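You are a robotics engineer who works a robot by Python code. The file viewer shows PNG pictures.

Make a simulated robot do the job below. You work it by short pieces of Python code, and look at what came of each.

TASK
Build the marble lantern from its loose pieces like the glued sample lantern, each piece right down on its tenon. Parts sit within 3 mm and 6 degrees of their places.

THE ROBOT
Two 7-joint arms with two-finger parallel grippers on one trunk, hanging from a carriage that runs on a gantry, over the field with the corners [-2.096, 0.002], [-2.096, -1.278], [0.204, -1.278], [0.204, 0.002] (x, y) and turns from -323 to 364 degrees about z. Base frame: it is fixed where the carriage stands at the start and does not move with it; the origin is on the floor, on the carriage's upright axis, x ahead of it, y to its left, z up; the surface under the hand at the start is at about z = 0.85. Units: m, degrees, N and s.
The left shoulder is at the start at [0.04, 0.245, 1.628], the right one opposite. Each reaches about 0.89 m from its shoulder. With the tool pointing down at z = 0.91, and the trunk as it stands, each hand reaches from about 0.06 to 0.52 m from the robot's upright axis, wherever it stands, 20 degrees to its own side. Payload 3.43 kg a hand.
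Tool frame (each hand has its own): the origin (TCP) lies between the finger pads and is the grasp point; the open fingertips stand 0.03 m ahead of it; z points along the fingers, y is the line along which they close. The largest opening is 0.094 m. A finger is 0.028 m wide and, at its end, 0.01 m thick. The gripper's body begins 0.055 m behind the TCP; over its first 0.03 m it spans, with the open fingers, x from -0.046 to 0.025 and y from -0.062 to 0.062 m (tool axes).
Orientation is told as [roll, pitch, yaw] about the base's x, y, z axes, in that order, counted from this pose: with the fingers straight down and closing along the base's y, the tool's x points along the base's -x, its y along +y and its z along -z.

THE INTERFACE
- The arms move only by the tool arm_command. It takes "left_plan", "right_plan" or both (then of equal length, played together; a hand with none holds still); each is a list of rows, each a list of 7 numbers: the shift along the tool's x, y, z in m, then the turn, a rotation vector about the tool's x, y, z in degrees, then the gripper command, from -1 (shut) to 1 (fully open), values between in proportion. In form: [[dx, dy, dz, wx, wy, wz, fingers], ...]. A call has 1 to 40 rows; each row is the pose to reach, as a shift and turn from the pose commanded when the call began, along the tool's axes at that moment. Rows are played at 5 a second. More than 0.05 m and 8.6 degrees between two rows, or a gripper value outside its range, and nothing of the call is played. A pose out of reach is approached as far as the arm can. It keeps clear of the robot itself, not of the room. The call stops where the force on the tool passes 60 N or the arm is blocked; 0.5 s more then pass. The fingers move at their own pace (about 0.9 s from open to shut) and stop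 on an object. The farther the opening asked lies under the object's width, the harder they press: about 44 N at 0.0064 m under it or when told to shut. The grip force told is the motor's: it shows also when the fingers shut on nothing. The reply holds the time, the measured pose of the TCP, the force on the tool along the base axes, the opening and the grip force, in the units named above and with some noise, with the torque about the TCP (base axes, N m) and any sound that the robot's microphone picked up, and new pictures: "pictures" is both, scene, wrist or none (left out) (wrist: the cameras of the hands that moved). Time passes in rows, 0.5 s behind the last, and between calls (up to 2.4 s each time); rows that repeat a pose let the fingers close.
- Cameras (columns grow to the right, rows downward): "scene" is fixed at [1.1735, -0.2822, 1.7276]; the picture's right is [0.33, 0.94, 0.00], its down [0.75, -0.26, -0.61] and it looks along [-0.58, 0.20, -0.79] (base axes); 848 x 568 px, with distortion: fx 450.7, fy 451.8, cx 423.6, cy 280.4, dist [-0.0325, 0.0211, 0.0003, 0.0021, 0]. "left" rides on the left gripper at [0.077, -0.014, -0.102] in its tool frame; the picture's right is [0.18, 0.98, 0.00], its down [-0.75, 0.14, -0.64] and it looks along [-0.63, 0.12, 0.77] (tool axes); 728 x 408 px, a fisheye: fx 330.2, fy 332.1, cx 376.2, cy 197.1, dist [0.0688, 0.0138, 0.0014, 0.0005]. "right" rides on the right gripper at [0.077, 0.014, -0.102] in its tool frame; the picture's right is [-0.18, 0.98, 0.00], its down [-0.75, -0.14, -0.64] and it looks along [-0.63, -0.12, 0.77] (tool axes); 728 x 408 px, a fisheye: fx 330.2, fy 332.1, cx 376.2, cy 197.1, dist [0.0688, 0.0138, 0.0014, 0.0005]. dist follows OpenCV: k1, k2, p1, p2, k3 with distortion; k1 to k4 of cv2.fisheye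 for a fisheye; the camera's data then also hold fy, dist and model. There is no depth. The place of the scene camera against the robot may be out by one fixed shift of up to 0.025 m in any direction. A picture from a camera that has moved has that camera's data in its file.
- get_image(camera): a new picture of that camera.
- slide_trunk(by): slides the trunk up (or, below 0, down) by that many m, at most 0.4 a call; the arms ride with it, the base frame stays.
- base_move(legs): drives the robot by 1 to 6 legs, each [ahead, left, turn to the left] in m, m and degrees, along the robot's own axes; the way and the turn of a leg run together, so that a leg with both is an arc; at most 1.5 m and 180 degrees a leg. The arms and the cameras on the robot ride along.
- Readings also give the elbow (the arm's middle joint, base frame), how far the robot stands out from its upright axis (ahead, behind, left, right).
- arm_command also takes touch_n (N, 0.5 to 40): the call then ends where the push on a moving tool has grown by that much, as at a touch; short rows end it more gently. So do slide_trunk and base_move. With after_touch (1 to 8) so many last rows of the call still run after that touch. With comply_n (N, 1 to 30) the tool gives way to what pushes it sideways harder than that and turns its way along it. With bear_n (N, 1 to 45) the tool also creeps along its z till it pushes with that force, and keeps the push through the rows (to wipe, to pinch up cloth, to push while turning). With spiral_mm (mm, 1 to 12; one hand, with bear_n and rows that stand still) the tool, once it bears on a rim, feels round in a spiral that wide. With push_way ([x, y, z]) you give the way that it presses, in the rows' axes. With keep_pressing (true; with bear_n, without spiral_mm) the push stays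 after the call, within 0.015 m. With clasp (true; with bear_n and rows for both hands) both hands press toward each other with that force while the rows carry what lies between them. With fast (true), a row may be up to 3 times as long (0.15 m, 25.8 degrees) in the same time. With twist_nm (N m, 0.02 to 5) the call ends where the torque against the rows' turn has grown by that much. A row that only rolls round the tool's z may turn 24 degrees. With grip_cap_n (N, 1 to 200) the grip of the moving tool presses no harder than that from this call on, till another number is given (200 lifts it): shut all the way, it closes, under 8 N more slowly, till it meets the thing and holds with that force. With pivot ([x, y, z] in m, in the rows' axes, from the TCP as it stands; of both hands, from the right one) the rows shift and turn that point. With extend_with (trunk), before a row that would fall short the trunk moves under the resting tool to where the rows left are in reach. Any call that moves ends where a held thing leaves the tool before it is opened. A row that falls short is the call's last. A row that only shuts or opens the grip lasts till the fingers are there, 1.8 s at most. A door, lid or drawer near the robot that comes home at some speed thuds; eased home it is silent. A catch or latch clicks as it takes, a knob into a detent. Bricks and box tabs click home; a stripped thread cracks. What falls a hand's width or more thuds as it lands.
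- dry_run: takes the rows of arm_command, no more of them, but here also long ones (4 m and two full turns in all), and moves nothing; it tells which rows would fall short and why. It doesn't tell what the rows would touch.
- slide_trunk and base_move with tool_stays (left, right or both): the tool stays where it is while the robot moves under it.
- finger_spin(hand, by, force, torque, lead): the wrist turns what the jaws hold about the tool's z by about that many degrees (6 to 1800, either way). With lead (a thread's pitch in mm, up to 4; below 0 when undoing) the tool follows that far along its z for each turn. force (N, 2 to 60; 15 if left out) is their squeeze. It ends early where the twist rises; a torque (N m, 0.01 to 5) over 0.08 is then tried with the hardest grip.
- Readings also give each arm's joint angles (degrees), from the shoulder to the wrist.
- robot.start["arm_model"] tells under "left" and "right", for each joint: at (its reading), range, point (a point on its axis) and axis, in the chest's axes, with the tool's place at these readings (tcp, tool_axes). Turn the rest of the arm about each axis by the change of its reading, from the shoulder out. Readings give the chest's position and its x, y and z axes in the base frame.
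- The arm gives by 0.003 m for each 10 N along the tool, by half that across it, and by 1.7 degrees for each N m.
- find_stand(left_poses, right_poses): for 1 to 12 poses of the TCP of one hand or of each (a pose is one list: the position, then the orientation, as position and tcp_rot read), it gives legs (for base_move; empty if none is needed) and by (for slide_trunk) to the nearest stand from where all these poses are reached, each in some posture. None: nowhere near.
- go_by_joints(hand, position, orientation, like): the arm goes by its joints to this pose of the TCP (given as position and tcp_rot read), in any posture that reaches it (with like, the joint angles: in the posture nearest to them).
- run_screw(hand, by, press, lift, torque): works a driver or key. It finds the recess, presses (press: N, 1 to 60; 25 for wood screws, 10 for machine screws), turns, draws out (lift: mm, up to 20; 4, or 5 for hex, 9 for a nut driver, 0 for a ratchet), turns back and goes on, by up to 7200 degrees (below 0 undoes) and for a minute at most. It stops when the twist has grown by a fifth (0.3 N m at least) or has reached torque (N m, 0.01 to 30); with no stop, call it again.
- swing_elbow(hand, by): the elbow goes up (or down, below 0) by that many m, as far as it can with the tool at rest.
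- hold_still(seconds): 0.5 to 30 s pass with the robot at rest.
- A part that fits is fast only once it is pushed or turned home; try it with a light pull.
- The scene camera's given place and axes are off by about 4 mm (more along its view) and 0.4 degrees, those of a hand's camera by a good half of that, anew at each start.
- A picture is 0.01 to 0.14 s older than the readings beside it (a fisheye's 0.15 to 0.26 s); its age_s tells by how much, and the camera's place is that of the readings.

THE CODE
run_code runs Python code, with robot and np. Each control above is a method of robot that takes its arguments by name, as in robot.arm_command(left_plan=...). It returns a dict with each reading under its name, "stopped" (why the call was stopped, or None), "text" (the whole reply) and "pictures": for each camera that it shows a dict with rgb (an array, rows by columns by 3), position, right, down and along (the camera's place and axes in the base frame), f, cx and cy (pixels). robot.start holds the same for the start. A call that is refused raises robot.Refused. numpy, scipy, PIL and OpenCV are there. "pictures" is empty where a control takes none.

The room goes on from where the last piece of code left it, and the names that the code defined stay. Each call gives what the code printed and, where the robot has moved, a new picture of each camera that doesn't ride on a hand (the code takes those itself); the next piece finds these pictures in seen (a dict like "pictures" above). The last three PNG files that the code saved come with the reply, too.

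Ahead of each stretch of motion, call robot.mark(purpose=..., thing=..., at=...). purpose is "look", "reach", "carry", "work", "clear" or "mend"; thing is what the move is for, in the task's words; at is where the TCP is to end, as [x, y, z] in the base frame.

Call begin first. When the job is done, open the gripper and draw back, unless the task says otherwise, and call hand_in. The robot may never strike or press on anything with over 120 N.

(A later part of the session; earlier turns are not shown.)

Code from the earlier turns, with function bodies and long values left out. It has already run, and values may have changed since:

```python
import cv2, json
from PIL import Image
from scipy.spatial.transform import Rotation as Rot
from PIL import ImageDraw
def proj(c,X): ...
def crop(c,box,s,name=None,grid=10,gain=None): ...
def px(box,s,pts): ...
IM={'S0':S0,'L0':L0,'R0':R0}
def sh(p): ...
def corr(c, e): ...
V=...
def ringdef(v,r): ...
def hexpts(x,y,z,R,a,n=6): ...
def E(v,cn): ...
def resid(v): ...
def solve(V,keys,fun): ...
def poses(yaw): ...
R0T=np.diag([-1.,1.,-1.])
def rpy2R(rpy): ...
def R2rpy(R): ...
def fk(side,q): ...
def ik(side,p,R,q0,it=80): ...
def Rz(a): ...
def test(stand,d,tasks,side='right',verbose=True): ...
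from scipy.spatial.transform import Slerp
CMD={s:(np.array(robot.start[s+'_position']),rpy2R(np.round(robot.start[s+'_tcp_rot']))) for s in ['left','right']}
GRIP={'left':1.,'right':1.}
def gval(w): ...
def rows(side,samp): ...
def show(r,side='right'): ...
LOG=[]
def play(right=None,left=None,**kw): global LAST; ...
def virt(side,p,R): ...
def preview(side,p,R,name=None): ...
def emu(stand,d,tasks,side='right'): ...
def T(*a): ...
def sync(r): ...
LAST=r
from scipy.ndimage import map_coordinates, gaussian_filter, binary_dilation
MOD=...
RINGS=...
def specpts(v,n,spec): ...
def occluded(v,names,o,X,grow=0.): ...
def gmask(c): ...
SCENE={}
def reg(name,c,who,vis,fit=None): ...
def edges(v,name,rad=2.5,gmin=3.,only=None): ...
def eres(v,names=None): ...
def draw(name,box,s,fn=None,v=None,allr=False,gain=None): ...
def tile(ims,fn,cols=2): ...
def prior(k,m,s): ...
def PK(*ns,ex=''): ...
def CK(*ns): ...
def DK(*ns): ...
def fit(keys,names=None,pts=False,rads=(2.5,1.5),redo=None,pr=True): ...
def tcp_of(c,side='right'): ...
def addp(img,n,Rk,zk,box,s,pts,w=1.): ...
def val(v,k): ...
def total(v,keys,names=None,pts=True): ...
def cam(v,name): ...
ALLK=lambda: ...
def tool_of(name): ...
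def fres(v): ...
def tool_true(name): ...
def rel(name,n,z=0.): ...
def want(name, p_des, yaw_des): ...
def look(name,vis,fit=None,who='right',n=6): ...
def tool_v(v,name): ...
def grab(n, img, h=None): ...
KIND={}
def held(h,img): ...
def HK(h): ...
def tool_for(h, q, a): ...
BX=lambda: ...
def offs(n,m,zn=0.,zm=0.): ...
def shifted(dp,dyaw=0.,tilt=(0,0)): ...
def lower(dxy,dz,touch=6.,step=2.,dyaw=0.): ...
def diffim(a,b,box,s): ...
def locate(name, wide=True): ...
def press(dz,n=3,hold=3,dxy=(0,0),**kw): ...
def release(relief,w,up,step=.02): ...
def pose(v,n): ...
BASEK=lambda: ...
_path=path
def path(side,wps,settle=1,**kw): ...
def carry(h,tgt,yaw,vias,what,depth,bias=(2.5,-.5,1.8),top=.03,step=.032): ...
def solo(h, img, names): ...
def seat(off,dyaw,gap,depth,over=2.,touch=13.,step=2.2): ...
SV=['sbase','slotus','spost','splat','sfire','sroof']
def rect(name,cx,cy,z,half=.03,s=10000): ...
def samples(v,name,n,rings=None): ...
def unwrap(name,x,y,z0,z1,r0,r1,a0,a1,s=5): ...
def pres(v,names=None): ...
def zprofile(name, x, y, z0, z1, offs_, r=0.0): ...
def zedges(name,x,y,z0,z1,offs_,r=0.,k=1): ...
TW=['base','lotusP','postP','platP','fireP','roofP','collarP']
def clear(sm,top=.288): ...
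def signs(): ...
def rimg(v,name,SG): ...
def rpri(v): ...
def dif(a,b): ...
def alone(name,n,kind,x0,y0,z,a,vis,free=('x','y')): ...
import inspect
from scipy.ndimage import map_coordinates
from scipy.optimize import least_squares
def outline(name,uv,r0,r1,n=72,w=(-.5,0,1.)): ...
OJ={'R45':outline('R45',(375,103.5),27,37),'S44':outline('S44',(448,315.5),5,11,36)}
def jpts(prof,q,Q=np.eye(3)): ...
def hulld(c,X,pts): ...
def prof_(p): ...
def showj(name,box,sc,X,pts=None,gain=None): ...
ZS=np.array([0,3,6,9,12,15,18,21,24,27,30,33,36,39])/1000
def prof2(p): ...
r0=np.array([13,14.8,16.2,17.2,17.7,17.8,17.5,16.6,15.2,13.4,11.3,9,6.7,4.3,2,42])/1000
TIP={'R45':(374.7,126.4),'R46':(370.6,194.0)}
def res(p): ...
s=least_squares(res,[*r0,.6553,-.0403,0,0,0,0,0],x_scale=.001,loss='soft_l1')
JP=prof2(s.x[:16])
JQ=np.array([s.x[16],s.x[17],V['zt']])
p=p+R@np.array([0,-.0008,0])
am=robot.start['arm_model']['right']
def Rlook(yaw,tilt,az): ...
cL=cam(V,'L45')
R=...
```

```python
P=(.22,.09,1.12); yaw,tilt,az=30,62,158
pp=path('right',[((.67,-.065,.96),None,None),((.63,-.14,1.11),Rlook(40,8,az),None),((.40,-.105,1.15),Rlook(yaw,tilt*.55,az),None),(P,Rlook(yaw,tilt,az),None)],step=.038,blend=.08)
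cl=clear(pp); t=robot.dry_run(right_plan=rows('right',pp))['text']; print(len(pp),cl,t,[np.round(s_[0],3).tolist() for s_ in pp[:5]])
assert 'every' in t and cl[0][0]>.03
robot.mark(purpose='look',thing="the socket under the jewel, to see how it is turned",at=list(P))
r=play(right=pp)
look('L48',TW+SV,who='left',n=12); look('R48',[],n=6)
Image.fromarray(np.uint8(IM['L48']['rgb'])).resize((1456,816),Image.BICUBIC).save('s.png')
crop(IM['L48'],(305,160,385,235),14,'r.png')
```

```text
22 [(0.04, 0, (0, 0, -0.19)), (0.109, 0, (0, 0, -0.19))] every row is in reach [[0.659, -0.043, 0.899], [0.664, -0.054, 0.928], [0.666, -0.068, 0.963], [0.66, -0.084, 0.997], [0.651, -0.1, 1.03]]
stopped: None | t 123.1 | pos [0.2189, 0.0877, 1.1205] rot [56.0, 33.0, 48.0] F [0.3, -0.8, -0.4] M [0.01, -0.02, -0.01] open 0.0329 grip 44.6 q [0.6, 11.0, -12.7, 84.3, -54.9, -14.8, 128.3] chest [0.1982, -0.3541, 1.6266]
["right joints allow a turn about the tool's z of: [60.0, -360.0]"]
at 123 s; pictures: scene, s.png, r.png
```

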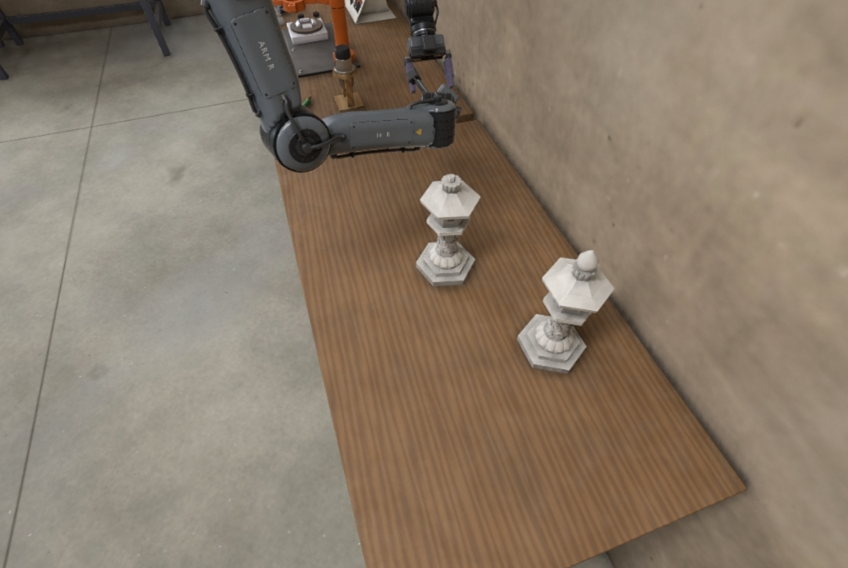

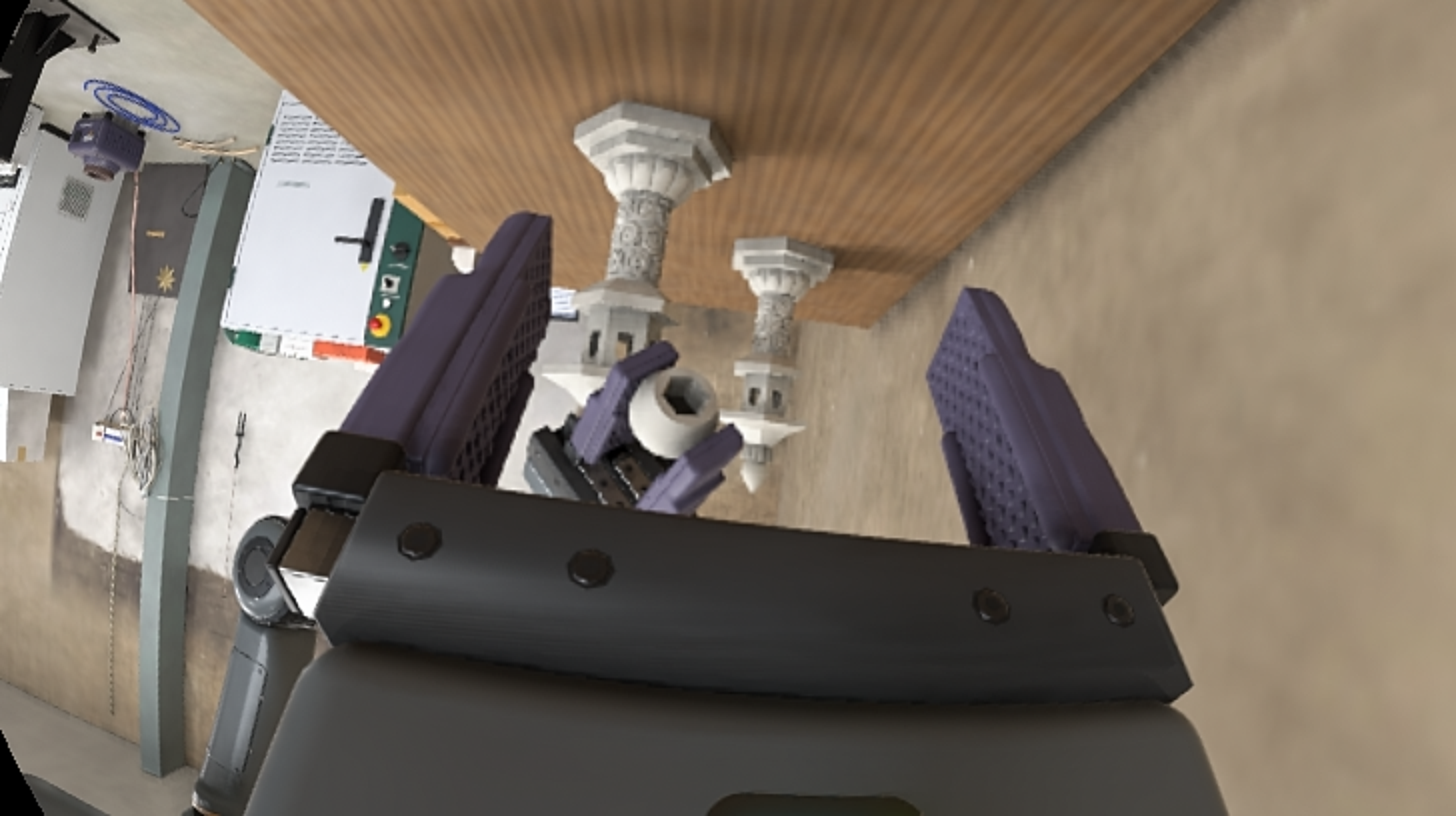

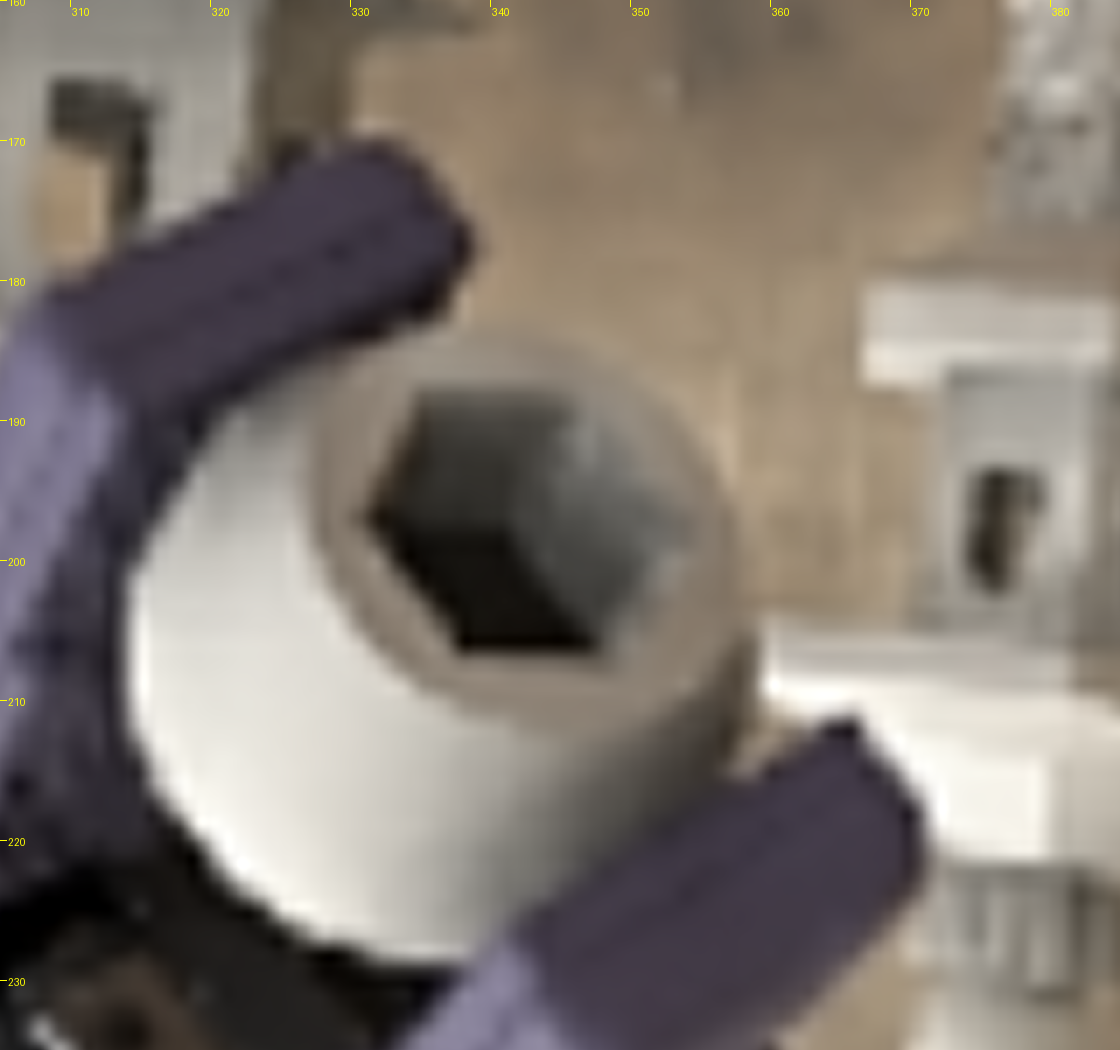

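```python
SCENE['L48']=(TW+SV,['base','lotusP','sbase','slotus','spost','splat','sfire']); locate('L48',wide=False)
cL=cam(V,'L48'); pT,RT=tool_true('R48'); print(pT,R2rpy(RT),R2rpy(CMD['right'][1]))
U=RT@R0T.T if False else RT@R0T   # upright frame of the hand: yaw 0 -> base axes
print(R0T)
B=pT+U@np.array([-.0008,0,-.033])
def rectp(name,c,B,U,half=.03,s=14000):
    n=int(2*half*s); gx,gy=np.meshgrid(np.arange(n),np.arange(n))
    X=np.stack([-half+gx.ravel()/s,half-gy.ravel()/s,np.zeros(n*n)],1)@U.T+B; q=proj(c,X).reshape(n,n,2).astype(np.float32)
    return cv2.remap(np.float32(IM[name]['rgb']),q[...,0],q[...,1],cv2.INTER_CUBIC)
A=rectp('L48',cL,B,U); im=Image.fromarray(np.uint8(np.clip(A*1.4,0,255))); d=ImageDraw.Draw(im); n=A.shape[0]
# fit a hexagon to the strongest edges
G=gaussian_filter(np.float32(IM['L48']['rgb'])@np.array([.7,.3,0],np.float32),.3)
def hexpt(p,k,t,off):
    a0=np.radians(p[2]+60*k); a1=a0+np.pi/3; nn=np.array([np.cos(a0+np.pi/6),np.sin(a0+np.pi/6)])
    xy=p[:2]+p[3]*((1-t)*np.array([np.cos(a0),np.sin(a0)])+t*np.array([np.cos(a1),np.sin(a1)]))
    return xy[None]+np.outer(off,nn)
def samp(xy):
    q=proj(cL,np.c_[xy,np.zeros(len(xy))]@U.T+B); return map_coordinates(G,[q[:,1],q[:,0]],order=3,prefilter=True)
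from scipy.optimize import minimize
def score(p):
    p=p*np.array([.001,.001,1,.001]); X=np.concatenate([hexpt(p,k,t,np.array([-.0005,.0005])) for k in range(6) for t in np.linspace(.12,.88,9)]); v=samp(X).reshape(-1,2); return -(v[:,1]-v[:,0]).mean()
best=min((minimize(score,[x,y,a,8.5],method='Nelder-Mead',options=dict(initial_simplex=np.array([x,y,a,8.5])+np.r_[np.zeros((1,4)),np.diag([1,1,8,.6])],xatol=.01,fatol=.01,maxiter=200)) for x,y in [(0,0),(-2,2),(2,-2),(2,2),(-2,-2)] for a in (0,30)),key=lambda r:r.fun)
print(best.x,best.fun); HX=best.x*np.array([.001,.001,1,.001])
for k in range(6):
    for t in np.linspace(0,1,6):
        x,y=hexpt(HX,k,t,np.array([0.]))[0]; u,v=n/2+x*14000,n/2-y*14000; d.ellipse([u-2,v-2,u+2,v+2],fill='red')
d.line([(n/2-10,n/2),(n/2+10,n/2)],fill='yellow'); d.line([(n/2,n/2-10),(n/2,n/2+10)],fill='yellow')
im.save('r.png')
tile([crop(IM['R47'],(320,100,430,210),6),crop(IM['R48'],(320,100,430,210),6)],'s.png')
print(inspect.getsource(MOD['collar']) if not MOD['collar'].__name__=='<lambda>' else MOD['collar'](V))
```

```text
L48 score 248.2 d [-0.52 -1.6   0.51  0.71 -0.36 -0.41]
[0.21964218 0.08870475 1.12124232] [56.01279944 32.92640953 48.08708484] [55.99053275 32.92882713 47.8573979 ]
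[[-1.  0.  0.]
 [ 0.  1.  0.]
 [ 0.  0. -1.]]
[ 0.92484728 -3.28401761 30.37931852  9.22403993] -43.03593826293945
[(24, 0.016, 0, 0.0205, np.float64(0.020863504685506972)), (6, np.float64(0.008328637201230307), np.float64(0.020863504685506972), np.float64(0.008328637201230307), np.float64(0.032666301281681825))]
at 123 s; pictures: r.png, s.png
```

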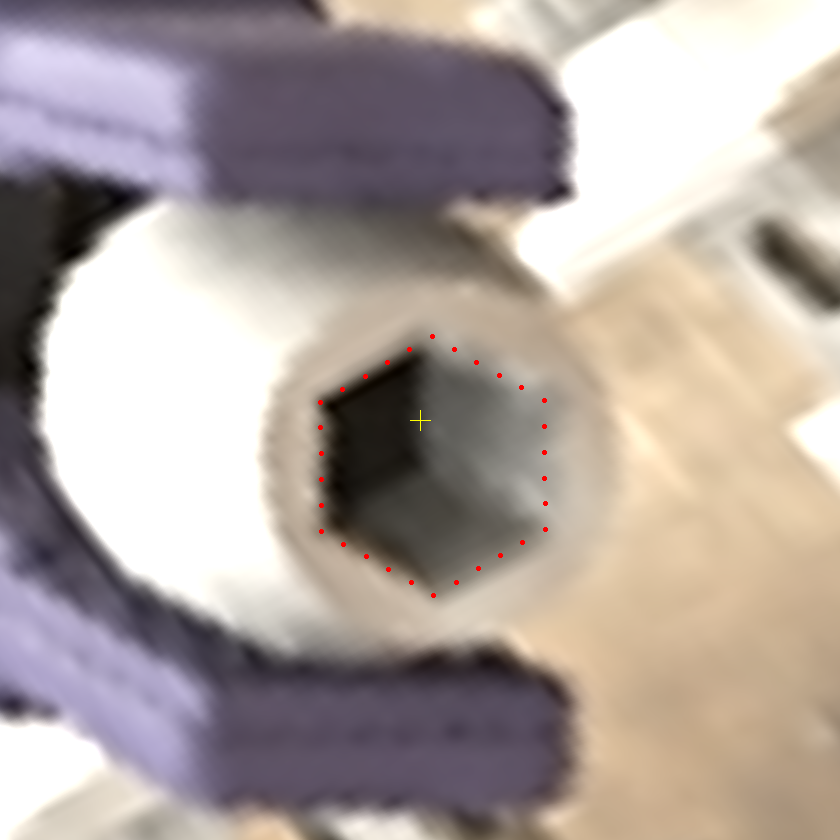

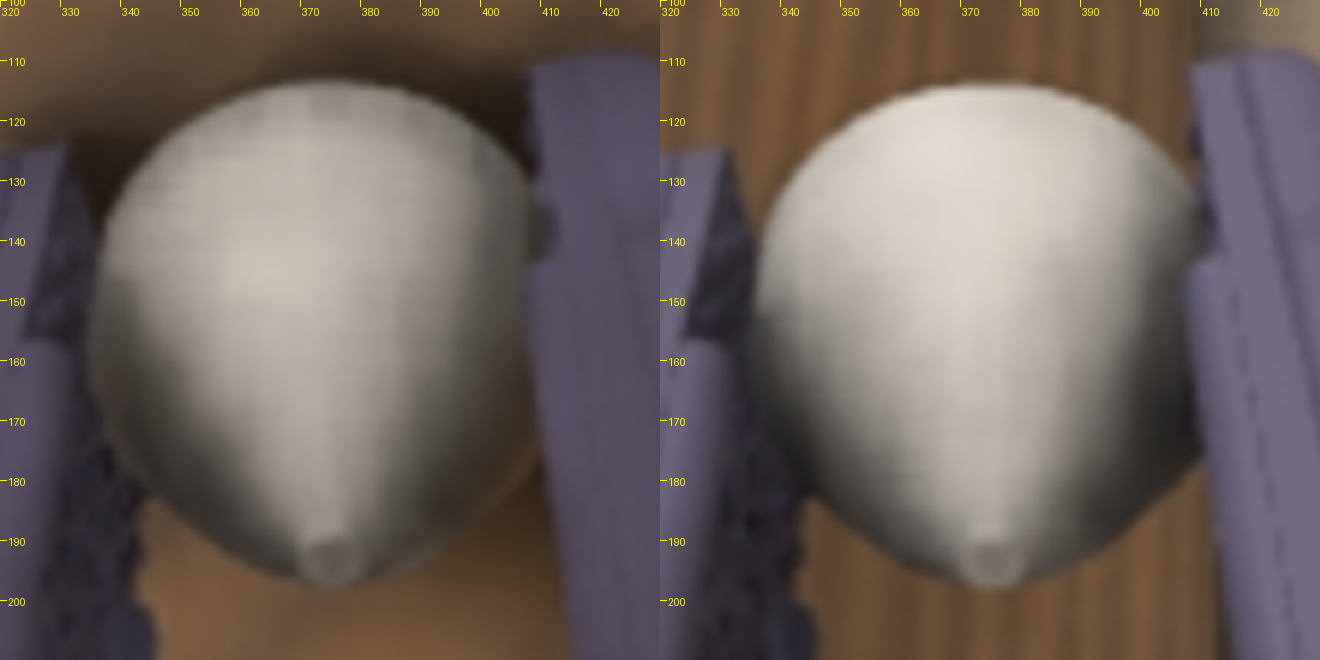

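```python
X=specpts(V,'collarP',np.array([(1,1,k,0) for k in range(6)],float)); print('tenon corners',np.round(np.degrees(np.arctan2(X[:,1]-V['collarP_y'],X[:,0]-V['collarP_x'])),1))
locate('R47'); p47,R47=tool_true('R47'); print(p47,R2rpy(R47))
o=outline('R48',(376,155),34,47); ang=np.degrees(np.arctan2(o[:,1]-155,o[:,0]-376)); keep=((ang>-150)&(ang<-40))|((ang>45)&(ang<125)); OJ['R48']=o[keep]
JP=[(.0123,0.),(.0175,.0087),(.0175,.0182),(.0104,.030),(.0018,.0412)]
pT,RT=tool_true('R48'); U=RT@R0T; U47=R47@R0T; cR=cam(V,'R48')
t0=Rot.from_matrix(U47.T).as_rotvec(); print('tilt in hand from the table pose',np.degrees((U47.T@[0,0,1])[:2]))
def res(p):
    Q=Rot.from_rotvec([p[3],p[4],0]).as_matrix(); q=pT+U@p[:3]; pr=[JP[0],(p[5],p[6]),(p[5],p[7]),JP[3],(JP[4][0],p[8])]
    n47=U47.T@[0,0,1]
    return np.r_[hulld(cR,jpts(pr,q,U@Q),OJ['R48'])/.3,(proj(cR,[q+U@Q@[0,0,p[8]]])[0]-(375.4,193.9))/.3,(p[2]+(p47[2]-V['zt']))/.0003,(p[3]+n47[1])/.006,(p[4]-n47[0])/.006,(p[5]-.0175)/.0002,(p[6]-.0087)/.0005,(p[7]-.0182)/.0005,(p[8]-.0412)/.0005]
s=least_squares(res,[-.0008,0,-.033,0,0,.0175,.0087,.0182,.0412],x_scale=.001,loss='soft_l1'); print(np.round(s.x*1000,2),s.cost)
V.update(jewelH_x=s.x[0],jewelH_y=s.x[1],jewelH_z=s.x[2],jewelH_a=30.4,jewelH_tx=s.x[3],jewelH_ty=s.x[4])
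MOD['jewel']=lambda v:[(24,JP[i][0],JP[i][1],JP[i+1][0],JP[i+1][1]) for i in range(4)]; RINGS['jewel']=[]; KIND['jewelH']='jewel'
TGT=np.array([V['collarP_x']-.0004,V['collarP_y']-.0002,V['zt']+.254+V['hct']+.005]); print(TGT)
for a in (15.6,75.6):
    p,R=tool_for('jewelH',TGT,a); print(np.round(p,4),np.round(R2rpy(R),2))
    pp=path('right',[((.36,.045,1.19),Rlook(R2rpy(R)[2]*.7+9,22,158),None),(p+(-.02,.004,.026),R,None),(p,R,None)],step=.034,blend=.05)
    print(len(pp),clear(pp),robot.dry_run(right_plan=rows('right',pp))['text'])
    print([np.round(s_[0]+s_[1]@[0,0,.033],3).tolist() for s_ in pp[-9:]])
```

```text
tenon corners [  15.9   75.9  135.9 -164.1 -104.1  -44.1]
R47 score 34.7 d [ 0.96  0.48 -0.39  0.08 -0.16 -0.16]
[ 0.65609069 -0.03912275  0.88428969] [ 0.25562595  0.27215606 44.81276055]
tilt in hand from the table pose [-0.27215504  0.25562222]
[ -0.74   0.11 -32.96 -11.08  -3.22  17.21   9.24  17.28  41.04] 18.359659136857108
[0.50304579 0.01216933 1.14304364]
[0.5037 0.0115 1.176 ] [  0.63   0.18 -14.8 ]
15 [(-0.003, 13, (0, 0, 0.02)), (0.23, 14, (-0.012, 0.035, 0.026))] right hand would fall short: row 6, 7, 8, 9, 10, 11, 12, 13, 14, 15 (row 6: joint 5, 7 at its end (1 is at the shoulder); short by 0.006 m and 2.0 degrees; another posture of the arm reaches the last pose; with extend_with the robot looks for a place from which the rows are in reach)
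[[0.324, 0.059, 1.149], [0.346, 0.051, 1.154], [0.378, 0.043, 1.16], [0.413, 0.034, 1.163], [0.447, 0.025, 1.166], [0.481, 0.017, 1.166], [0.498, 0.013, 1.151], [0.504, 0.012, 1.143], [0.504, 0.012, 1.143]]
[0.504  0.0124 1.176 ] [ 0.63  0.18 45.2 ]
14 [(-0.003, 12, (0, 0, 0.02)), (0.239, 13, (-0.012, -0.035, 0.026))] right hand would fall short: row 8, 9, 10, 11, 12, 13, 14 (row 8: joint 5, 7 at its end (1 is at the shoulder); short by 0.021 m and 4.0 degrees; another posture of the arm reaches the last pose; with extend_with the robot looks for a place from which the rows are in reach)
[[0.323, 0.058, 1.149], [0.349, 0.051, 1.155], [0.382, 0.042, 1.161], [0.415, 0.033, 1.164], [0.449, 0.025, 1.166], [0.482, 0.017, 1.165], [0.498, 0.014, 1.15], [0.504, 0.013, 1.143], [0.504, 0.013, 1.143]]
at 123 s; pictures: scene
```

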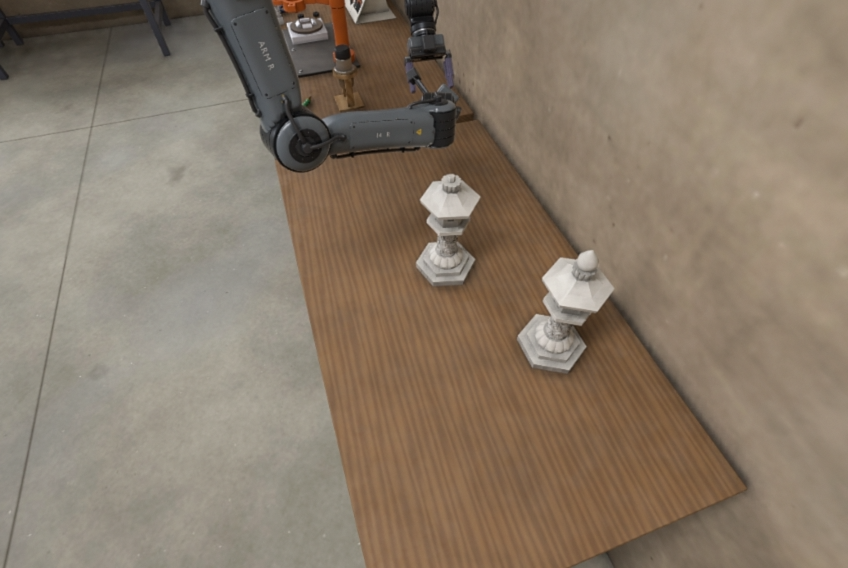

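```python
print(LAST['right_elbow'])
pE,RE=tool_for('jewelH',TGT,15.6)
cands={}
for nm,vias in {
 'A':[((.30,.05,1.13),Rlook(30,20,158))],
 'B':[((.30,.02,1.12),Rlook(30,25,150)),((.40,.01,1.185),Rlook(10,0,150))],
 'C':[((.29,.06,1.10),Rlook(30,30,140)),((.40,.03,1.17),Rlook(10,0,150))],
 'D':[((.29,.01,1.13),Rlook(30,45,158)),((.40,-.02,1.18),Rlook(15,15,158))],
 'E':[((.27,.05,1.09),Rlook(30,35,158)),((.39,.02,1.17),Rlook(15,5,158))],
 'F':[((.36,.045,1.17),Rlook(30,18,130))],
 'G':[((.33,.06,1.14),Rlook(25,25,110)),((.43,.03,1.19),Rlook(5,5,110))],
 }.items():
    pp=path('right',[(v,Rv,None) for v,Rv in vias]+[(pE+(-.015,.003,.026),RE,None),(pE,RE,None)],step=.034,blend=.05)
    cands[nm]=pp; print(nm,len(pp),clear(pp[:-3])[0],robot.dry_run(right_plan=rows('right',pp))['text'][:170])
```

```text
[0.5004, -0.2753, 1.2941]
A 17 (0.021, 13, (0, 0, 0.02)) right hand would fall short: row 8, 9, 10, 11, 12, 13, 14, 15, 16, 17 (row 8: joint 5, 7 at its end (1 is at the shoulder); short by 0.023 m and 5.0 degrees; another post
B 17 (0.022, 13, (0, 0, 0.02)) right hand would fall short: row 8, 9, 10, 11, 12, 13, 14, 15, 16, 17 (row 8: joint 5, 7 at its end (1 is at the shoulder); short by 0.023 m and 6.0 degrees; another post
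C 18 (0.021, 14, (0, 0, 0.02)) right hand would fall short: row 9, 10, 11, 12, 13, 14, 15, 16, 17, 18 (row 9: joint 5, 7 at its end (1 is at the shoulder); short by 0.016 m and 4.0 degrees; another pos
D 17 (0.021, 13, (0, 0, 0.02)) right hand would fall short: row 8, 9, 10, 11, 12, 13, 14, 15, 16, 17 (row 8: joint 5, 7 at its end (1 is at the shoulder); short by 0.024 m and 7.0 degrees; another post
E 17 (0.021, 13, (0, 0, 0.02)) right hand would fall short: row 8, 9, 10, 11, 12, 13, 14, 15, 16, 17 (row 8: joint 5, 7 at its end (1 is at the shoulder); short by 0.025 m and 6.0 degrees; another post
F 18 (0.021, 14, (0, 0, 0.02)) right hand would fall short: row 8, 9, 10, 11, 12, 13, 14, 15, 16, 17, 18 (row 8: joint 5, 7 at its end (1 is at the shoulder); short by 0.011 m and 3.0 degrees; another 
G 18 (0.021, 14, (0, 0, 0.02)) every row is in reach
at 123 s; pictures: scene
```

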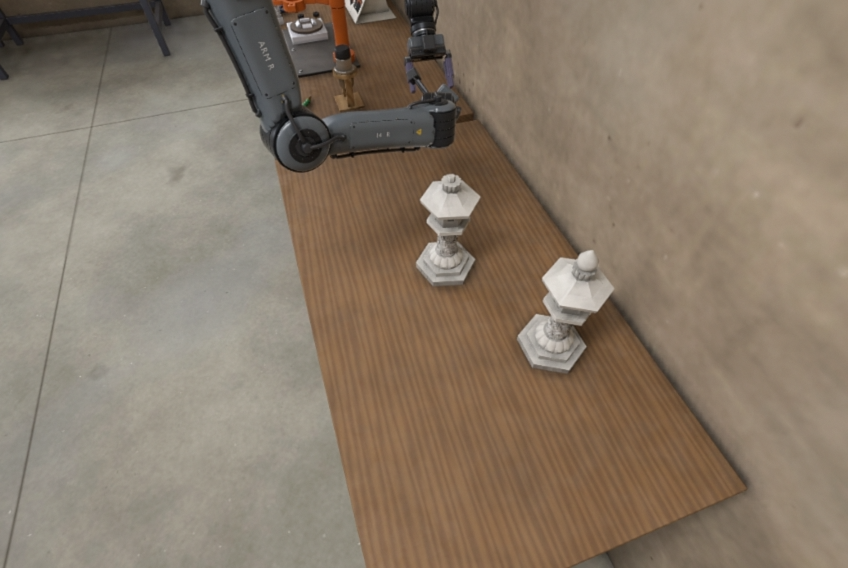

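```python
CP=np.array(LAST['chest position']); CA=np.array(LAST['chest axes']).T
AT=np.array(am['at']); AX=np.array(am['axis']); AX=AX/np.linalg.norm(AX,axis=1)[:,None]; PT=np.array(am['point'])
def fk(q):
    R=np.eye(3); t=np.zeros(3); ax=[]; pt=[]
    for i in range(7):
        ax.append(R@AX[i]); pt.append(R@PT[i]+t); Ri=Rot.from_rotvec(AX[i]*np.radians(q[i]-AT[i])).as_matrix(); t=t+R@(PT[i]-Ri@PT[i]); R=R@Ri
    p=CA@(R@np.array(am['tcp'])+t)+CP; Rt=CA@R@np.array(am['tool_axes']).T
    ax=np.array(ax)@CA.T; pt=np.array(pt)@CA.T+CP
    return p,Rt,np.r_[np.cross(ax,p-pt).T,ax.T*.2],pt
q0=np.array(LAST['right_joint angles']); p,Rt,_,pt=fk(q0); print(p,R2rpy(Rt),pt[3])
def sim(pp,q=q0):
    q=q.copy(); out=[]; prev=CMD['right']
    for P_,R_,g in pp:
        for f in (.25,.5,.75,1):
            Pd=prev[0]+(P_-prev[0])*f; Rd=Slerp([0,1],Rot.from_matrix([prev[1],R_]))(f).as_matrix()
            for it in range(6):
                p,Rt,J,_=fk(q); e=np.r_[Pd-p,.2*Rot.from_matrix(Rd@Rt.T).as_rotvec()]; q=q+np.degrees(J.T@np.linalg.solve(J@J.T+1e-5*np.eye(6),e))
        out.append(q.copy()); prev=(P_,R_)
    return np.array(out)
np.set_printoptions(suppress=True,linewidth=160)
for k in 'GF': print(k); print(np.round(sim(cands[k])).astype(int))
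import re
for t in LOG[-14:]:
    m=re.search(r'right_position: (.*)\nright_tcp_rot: (.*)\n(?:.*\n){4}right_joint angles: (.*)\nright_elbow: (.*)',t); print(m.groups() if m else None)
```

```text
[0.21987054 0.08848991 1.11901879] [55.94129342 33.02140674 47.90230906] [ 0.50068239 -0.27369359  1.29305359]
G
[[   0   12  -13   87  -54  -18  129]
 [  -2   13  -13   92  -53  -25  131]
 [  -3   14  -14   97  -51  -32  133]
 [  -4   15  -14  101  -49  -40  134]
 [  -5   17  -15  105  -48  -48  135]
 [  -5   18  -17  108  -46  -55  136]
 [  -5   19  -19  110  -44  -63  136]
 [  -5   19  -19  112  -45  -70  138]
 [  -7    5   -2  112  -63  -80  139]
 [  -6  -13   15  113  -72  -93  130]
 [  -3  -22   25  115  -69 -103  120]
 [   1  -26   31  116  -64 -110  114]
 [   2  -26   33  117  -61 -112  115]
 [   3  -25   35  118  -59 -114  117]
 [   3  -24   37  118  -56 -115  120]
 [   3  -23   39  116  -56 -113  120]
 [   3  -22   39  115  -57 -112  120]
 [   3  -22   39  115  -57 -112  120]]
F
[[   0   12  -13   87  -55  -18  130]
 [  -1   14  -13   92  -56  -25  134]
 [  -1   16  -13   98  -58  -32  139]
 [  -1   18  -13  102  -61  -38  144]
 [   0   20  -13  105  -66  -45  150]
 [   2   22  -14  108  -73  -51  158]
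 [   5   23  -15  109  -82  -56  168]
 [   8   25  -18  110  -93  -58  180]
 [  10   26  -18  110  -99  -58  192]
 [  11   28  -18  111 -104  -56  203]
 [  13   30  -19  111 -107  -54  213]
 [  14   32  -19  111 -111  -51  222]
 [  15   34  -19  111 -113  -49  230]
 [  16   36  -19  111 -115  -46  237]
 [  17   37  -19  110 -117  -44  243]
 [  14   38  -17  108 -114  -46  238]
 [  12   38  -16  107 -112  -47  235]
 [  12   38  -16  107 -112  -47  235]]
('[0.3499, -0.2323, 0.9461]', '[-0.1, 0.0, 5.8]', '[-38.9, 4.7, -21.2, 97.4, 18.4, -58.0, 89.1]', '[0.4626, -0.497, 1.3483]')
('[0.5017, 0.0105, 1.1543]', '[-0.1, -0.1, 15.0]', '[-10.1, 9.8, -3.1, 113.0, 36.3, -105.2, 45.8]', '[0.499, -0.3361, 1.2938]')
None
('[0.5029, 0.0119, 1.1693]', '[-0.1, -0.2, 15.3]', '[-9.6, 11.5, -3.7, 115.2, 35.7, -108.1, 47.2]', '[0.5083, -0.3343, 1.2932]')
('[0.7193, -0.0183, 0.9286]', '[-0.1, 0.0, 31.9]', '[12.2, 3.2, 51.2, 54.4, 17.1, -63.5, -7.1]', '[0.4832, -0.2189, 1.3001]')
('[0.7217, -0.0183, 0.9012]', '[0.0, 0.1, 33.1]', '[14.7, 6.7, 52.4, 43.4, 14.1, -56.9, -6.1]', '[0.5034, -0.2054, 1.3069]')
None
('[0.5045, 0.0105, 1.1712]', '[-0.3, 0.0, 15.4]', '[-10.0, 8.7, -0.2, 115.6, 28.6, -107.9, 50.2]', '[0.4927, -0.335, 1.2927]')
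None
('[0.5018, 0.0099, 1.1863]', '[0.2, 0.1, 15.2]', '[-10.0, 9.4, -0.6, 118.1, 28.4, -110.0, 51.2]', '[0.4983, -0.3367, 1.296]')
('[0.6575, -0.0403, 0.9366]', '[-0.3, -0.1, 45.1]', '[0.9, -3.8, 42.1, 70.4, 10.0, -68.2, -5.4]', '[0.4403, -0.2832, 1.287]')
('[0.6565, -0.0386, 0.8844]', '[0.3, 0.1, 45.1]', '[5.8, -0.1, 44.6, 53.8, 7.3, -57.8, -4.6]', '[0.4633, -0.2536, 1.293]')
('[0.656, -0.0396, 0.8844]', '[0.2, 0.2, 44.6]', '[5.7, -0.2, 44.9, 53.9, 7.3, -57.8, -4.4]', '[0.4604, -0.2575, 1.2947]')
('[0.2189, 0.0877, 1.1205]', '[56.0, 33.0, 48.0]', '[0.6, 11.0, -12.7, 84.3, -54.9, -14.8, 128.3]', '[0.5004, -0.2753, 1.2941]')
at 123 s; pictures: none, as the robot has not moved
```

```python
def ik(Pd,Rd,q):
    q=np.array(q,float)
    for it in range(40):
        p,Rt,J,_=fk(q); e=np.r_[Pd-p,.2*Rot.from_matrix(Rd@Rt.T).as_rotvec()]; q=q+np.degrees(J.T@np.linalg.solve(J@J.T+1e-5*np.eye(6),e))
    return q
qE=ik(pE+(0,0,.02),RE,[-10,9,-1,118,29,-110,80]); print(qE.round(1))
for f in np.linspace(0,1,11):
    q=q0+(qE-q0)*f; p,Rt,_,_=fk(q); z=Rt[:,2]; tl=np.degrees(np.arccos(-z[2])); az_=np.degrees(np.arctan2(z[1],z[0]))
    print(round(f,1),p.round(3),round(tl),round(az_),R2rpy(Rlook(0,tl,az_)@R0T.T@np.eye(3) if False else (Rlook(0,tl,az_)@R0T).T@Rt).round(0),q.round())
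```

```text
[  -9.7   10.5   -0.9  119.5   29.  -111.3   81.5]
0.0 [0.22  0.088 1.119] 62 158 [-0. -0. 30.] [  1.  11. -13.  84. -55. -15. 128.]
0.1 [0.253 0.12  1.114] 55 147 [-0. -0. 28.] [ -0.  11. -12.  88. -47. -24. 124.]
0.2 [0.293 0.144 1.114] 48 134 [-0. -0. 25.] [ -1.  11. -10.  91. -38. -34. 119.]
0.3 [0.337 0.157 1.118] 42 121 [-0.  0. 20.] [ -2.  11.  -9.  95. -30. -44. 114.]
0.4 [0.381 0.16  1.125] 37 107 [-0.  0. 16.] [ -4.  11.  -8.  98. -21. -53. 110.]
0.5 [0.422 0.152 1.135] 32 94 [-0.  0. 10.] [ -5.  11.  -7. 102. -13. -63. 105.]
0.6 [0.457 0.133 1.145] 27 81 [-0.  0.  5.] [ -6.  11.  -6. 105.  -5. -73. 100.]
0.7 [0.484 0.108 1.156] 22 69 [-0.  0. -1.] [ -7.  11.  -4. 109.   4. -82.  96.]
0.8 [0.501 0.077 1.168] 15 58 [ 0.  0. -6.] [ -8.  11.  -3. 112.  12. -92.  91.]
0.9 [0.507 0.044 1.181] 8 49 [  0.   0. -11.] [  -9.   11.   -2.  116.   21. -102.   86.]
1.0 [0.504 0.011 1.196] 1 91 [ -0.   0. -15.] [ -10.   10.   -1.  120.   29. -111.   81.]
at 123 s; pictures: none, as the robot has not moved
```

```python
bias=np.array([-.0003,-.003,.002])
pC=pE-bias+(0,0,.001)
ppc=path('right',[((.33,.105,1.14),Rlook(20,42,119),None),((.44,.08,1.178),Rlook(4,26,78),None),(pC+(-.004,.012,.026),Rlook(-13,3,55),None),(pC,RE,None)],step=.034,blend=.06)
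print(len(ppc),clear(ppc[:-3]),robot.dry_run(right_plan=rows('right',ppc))['text'][:250])
Q_=sim(ppc)
for s_,q in zip(ppc,Q_): print(np.round(s_[0]+s_[1]@[0,0,.033],3),np.round(q).astype(int))
```

```text
17 [(0.019, 12, (-0.012, -0.035, 0.026)), (0.239, 13, (-0.012, 0.035, 0.026))] every row is in reach
[0.204 0.103 1.105] [ -1  12 -12  87 -53 -18 129]
[0.224 0.107 1.106] [ -3  13 -12  92 -50 -23 129]
[0.248 0.112 1.108] [ -5  14 -12  97 -45 -30 129]
[0.272 0.116 1.11 ] [ -7  15 -12 101 -40 -36 127]
[0.296 0.119 1.114] [ -9  16 -13 105 -33 -42 124]
[0.321 0.119 1.118] [-11  17 -15 109 -25 -48 120]
[0.351 0.116 1.124] [-11  18 -13 111 -24 -56 122]
[0.381 0.11  1.131] [-11  18 -11 114 -24 -64 124]
[0.41  0.102 1.139] [-11  18 -10 116 -24 -72 125]
[0.438 0.091 1.147] [-11  18  -9 118 -23 -79 126]
[0.455 0.078 1.152] [-11   7   2 119 -28 -87 120]
[0.47  0.064 1.157] [-10  -1   9 119 -28 -94 114]
[0.484 0.047 1.162] [  -8   -6   15  119  -27 -101  109]
[0.497 0.032 1.165] [  -6   -9   19  119  -25 -108  107]
[0.503 0.019 1.151] [  -6  -10   21  118  -24 -108  106]
[0.504 0.015 1.142] [  -7  -10   22  117  -23 -107  105]
[0.504 0.015 1.142] [  -7  -10   22  117  -23 -107  105]
at 123 s; pictures: scene
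```

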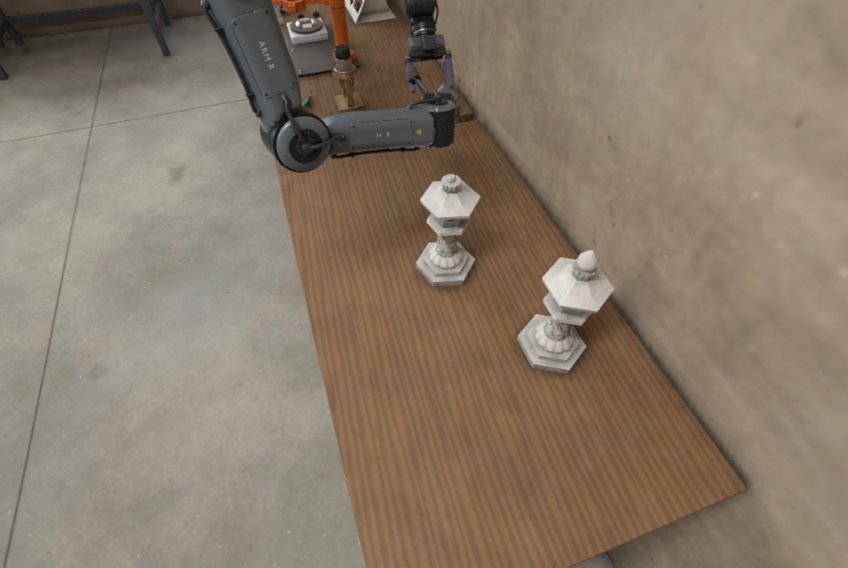

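```python
base_=_path('right',[((.33,.108,1.14),Rlook(20,42,119),None),((.45,.09,1.178),Rlook(4,26,78),None),(pC+(-.002,.014,.028),Rlook(-13,3,55),None),(pC,RE,None)],step=.03,ang=6.2,blend=.06)
qE=ik(pC+(0,0,.012),RE,[-10,9,-1,118,24,-110,84]); N=len(base_); print(N,qE.round())
w=np.ones(N-2); w[0]=.45; w[1]=.85; w[-1]=.4; w[-2]=.8; F=np.r_[np.cumsum(w)/w.sum(),1,1]
ppc=[]
for (P_,R_,g),f in zip(base_,F):
    if f>=1-1e-9: ppc.append((P_,RE,g)); continue
    ql=q0+(qE-q0)*f
    s=least_squares(lambda q:np.r_[(fk(q)[0]-P_)*1e4,(q-ql)*np.array([.1,1,.1,.1,1,.5,1]),np.degrees(Rot.from_matrix(fk(q)[1]@RE.T).as_rotvec())*3*f**8],ql)
    ppc.append((P_,fk(s.x)[1],g))
ppc.append(ppc[-1])
Q_=sim(ppc); prev=CMD['right'][1]
for s_,q in zip(ppc,Q_):
    z=s_[1][:,2]; print(np.round(s_[0]+s_[1]@[0,0,.033],3),np.round(q).astype(int),'tilt',round(np.degrees(np.arccos(-z[2])),1),'step',round(np.degrees(Rot.from_matrix(prev.T@s_[1]).magnitude()),1)); prev=s_[1]
print(len(ppc),clear(ppc[:-3]),robot.dry_run(right_plan=rows('right',ppc))['text'][:250])
```

```text
18 [ -10.    8.    1.  118.   25. -109.   83.]
[0.202 0.104 1.105] [ -1  11 -12  87 -52 -17 127] tilt 60.3 step 3.6
[0.221 0.108 1.106] [ -4  12 -12  93 -47 -22 125] tilt 57.0 step 6.6
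[0.242 0.114 1.108] [ -7  13 -13  98 -41 -29 123] tilt 53.0 step 7.3
[0.264 0.118 1.11 ] [ -8  13 -13 101 -35 -35 121] tilt 49.1 step 6.8
[0.285 0.121 1.112] [ -9  14 -14 104 -30 -42 119] tilt 45.3 step 6.4
[0.307 0.122 1.114] [-10  15 -15 107 -25 -48 117] tilt 41.6 step 6.1
[0.331 0.122 1.118] [ -9  16 -15 109 -21 -55 117] tilt 37.9 step 6.0
[0.36  0.12  1.124] [ -9  17 -15 111 -19 -61 118] tilt 34.3 step 6.2
[0.388 0.116 1.131] [ -9  17 -12 113 -19 -68 119] tilt 30.7 step 6.1
[0.416 0.11  1.138] [ -9  14  -8 114 -22 -76 120] tilt 26.7 step 6.5
[0.441 0.1   1.144] [ -9   7  -1 115 -25 -85 118] tilt 21.4 step 8.0
[0.457 0.085 1.149] [ -5  -1   7 114 -24 -96 114] tilt 12.8 step 11.2
[0.469 0.07  1.154] [  -2   -6   13  112  -22 -106  111] tilt 4.4 step 10.2
[0.479 0.056 1.159] [  -1   -8   16  113  -21 -109  108] tilt 1.5 step 3.9
[0.49  0.043 1.164] [  -2   -9   19  115  -21 -111  106] tilt 1.0 step 0.8
[0.5   0.03  1.165] [  -4  -10   20  117  -21 -111  105] tilt 0.7 step 0.5
[0.503 0.019 1.15 ] [  -6  -10   21  117  -21 -109  104] tilt 0.7 step 0.0
[0.504 0.015 1.142] [  -7  -10   21  117  -21 -107  104] tilt 0.7 step 0.0
[0.504 0.015 1.142] [  -7  -10   21  117  -21 -107  104] tilt 0.7 step 0.0
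19 [(0.021, 15, (0, 0, 0.02)), (0.235, 15, (-0.012, 0.035, 0.026))] every row is in reach
at 123 s; pictures: scene
```

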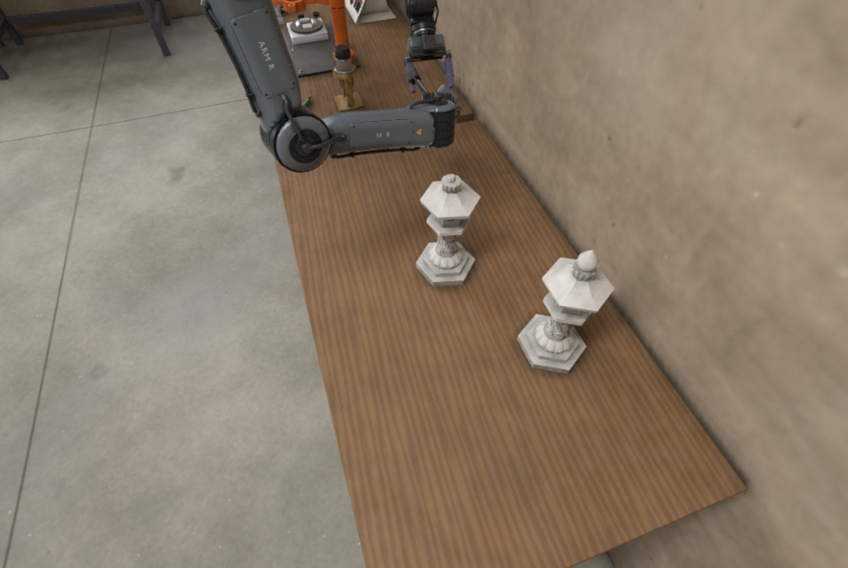

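```python
out=[]
for t1,a1 in [(45,118),(48,108),(42,105)]:
  for t2,a2 in [(26,70),(30,62),(22,60),(32,75)]:
    pp=path('right',[((.33,.115,1.14),Rlook(20,t1,a1),None),((.46,.085,1.178),Rlook(2,t2,a2),None),(pC+(0,.012,.027),Rlook(-13,4,45),None),(pC,RE,None)],step=.034,blend=.06)
    Q_=sim(pp); out.append((np.abs(np.diff(Q_[:,[1,2]],axis=0)).max(),t1,a1,t2,a2,pp)); print(t1,a1,t2,a2,len(pp),Q_[-1].round(),np.abs(np.diff(Q_,axis=0)).max(0).round(),clear(pp[:-3])[0][0])
```

```text
45 118 26 70 18 [  -8.   -7.   18.  117.  -14. -107.  101.] [2. 8. 8. 5. 9. 8. 6.] 0.015
45 118 30 62 19 [ -10.    0.    9.  117.    6. -107.   91.] [ 3. 10. 11.  5.  9.  7.  8.] 0.015
45 118 22 60 18 [  -8.   -8.   19.  117.  -16. -107.  102.] [2. 8. 9. 5. 9. 8. 7.] 0.017
45 118 32 75 18 [  -9.   -4.   14.  117.   -6. -107.   97.] [ 2. 10.  9.  5.  9.  8.  6.] 0.014
48 108 26 70 19 [ -10.    1.    8.  117.    9. -107.   90.] [ 3.  5.  6.  5. 12.  8.  8.] 0.015
48 108 30 62 19 [ -10.   10.   -2.  116.   33. -108.   78.] [ 4.  7. 10.  5. 13.  8.  8.] 0.015
48 108 22 60 19 [ -10.    2.    7.  117.   11. -107.   89.] [ 3.  6.  7.  5. 12.  9.  8.] 0.017
48 108 32 75 19 [ -10.    2.    7.  117.   12. -107.   88.] [ 3.  6.  6.  5. 12.  8.  8.] 0.014
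42 105 26 70 18 [ -10.   -1.   11.  117.    3. -107.   93.] [ 2.  6.  6.  5. 14.  8.  7.] 0.015
42 105 30 62 19 [ -10.    6.    3.  117.   21. -107.   84.] [ 3.  8. 10.  5. 13.  7.  7.] 0.015
42 105 22 60 19 [ -10.   -0.   10.  117.    5. -107.   91.] [ 2.  6.  7.  4. 12.  8.  6.] 0.017
42 105 32 75 19 [ -10.   -1.   10.  117.    4. -107.   92.] [ 2.  8.  8.  5. 13.  8.  7.] 0.014
at 123 s; pictures: none, as the robot has not moved
```

```python
ppc=path('right',[((.33,.115,1.142),Rlook(20,48,108),None),((.46,.085,1.188),Rlook(2,25,64),None),(pC+(0,.010,.029),Rlook(-13,3.5,45),None),(pC,RE,None)],step=.032,blend=.06)
Q_=sim(ppc); cl=clear(ppc[:-3]); t=robot.dry_run(right_plan=rows('right',ppc))['text']; print(len(ppc),cl,t,Q_[-1].round(),Q_[:,5].min())
print([np.round(s_[0]+s_[1]@[0,0,.033],3).tolist() for s_ in ppc[-7:]])
assert 'every' in t and cl[0][0]>.015
robot.mark(purpose='carry',thing="the jewel, onto the collar's tenon",at=[float(pE[0]),float(pE[1]),float(pE[2]-.0168)])
r=play(right=ppc)
look('R49',TW+SV+[held('jewelH','R49')],fit=['roofP','sbase'],n=8); look('L49',TW+SV,who='left',n=10); look('S49',TW+SV,who='scene',n=6)
Image.fromarray(np.uint8(IM['R49']['rgb'])).resize((1456,816),Image.BICUBIC).save('s.png')
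crop(IM['L49'],(275,185,335,250),14,'r.png')
```

```text
19 [(0.021, 13, (-0.012, -0.035, 0.026)), (0.236, 15, (-0.012, 0.035, 0.026))] every row is in reach [ -10.    3.    6.  117.   14. -107.   87.] -108.34756553589615
[[0.473, 0.082, 1.16], [0.484, 0.065, 1.163], [0.495, 0.046, 1.167], [0.503, 0.029, 1.167], [0.504, 0.018, 1.151], [0.504, 0.015, 1.142], [0.504, 0.015, 1.142]]
stopped: None | t 127.3 | pos [0.5028, 0.0106, 1.1772] rot [0.8, 0.2, -14.7] F [-1.0, 0.3, -0.2] M [0.0, 0.03, -0.04] open 0.0329 grip 43.8 q [-10.7, 2.7, 6.4, 117.5, 13.9, -106.7, 86.9] chest [0.1974, -0.3546, 1.6277]
["right joints allow a turn about the tool's z of: [100.0, -80.0]"]
at 127 s; pictures: scene, s.png, r.png
```

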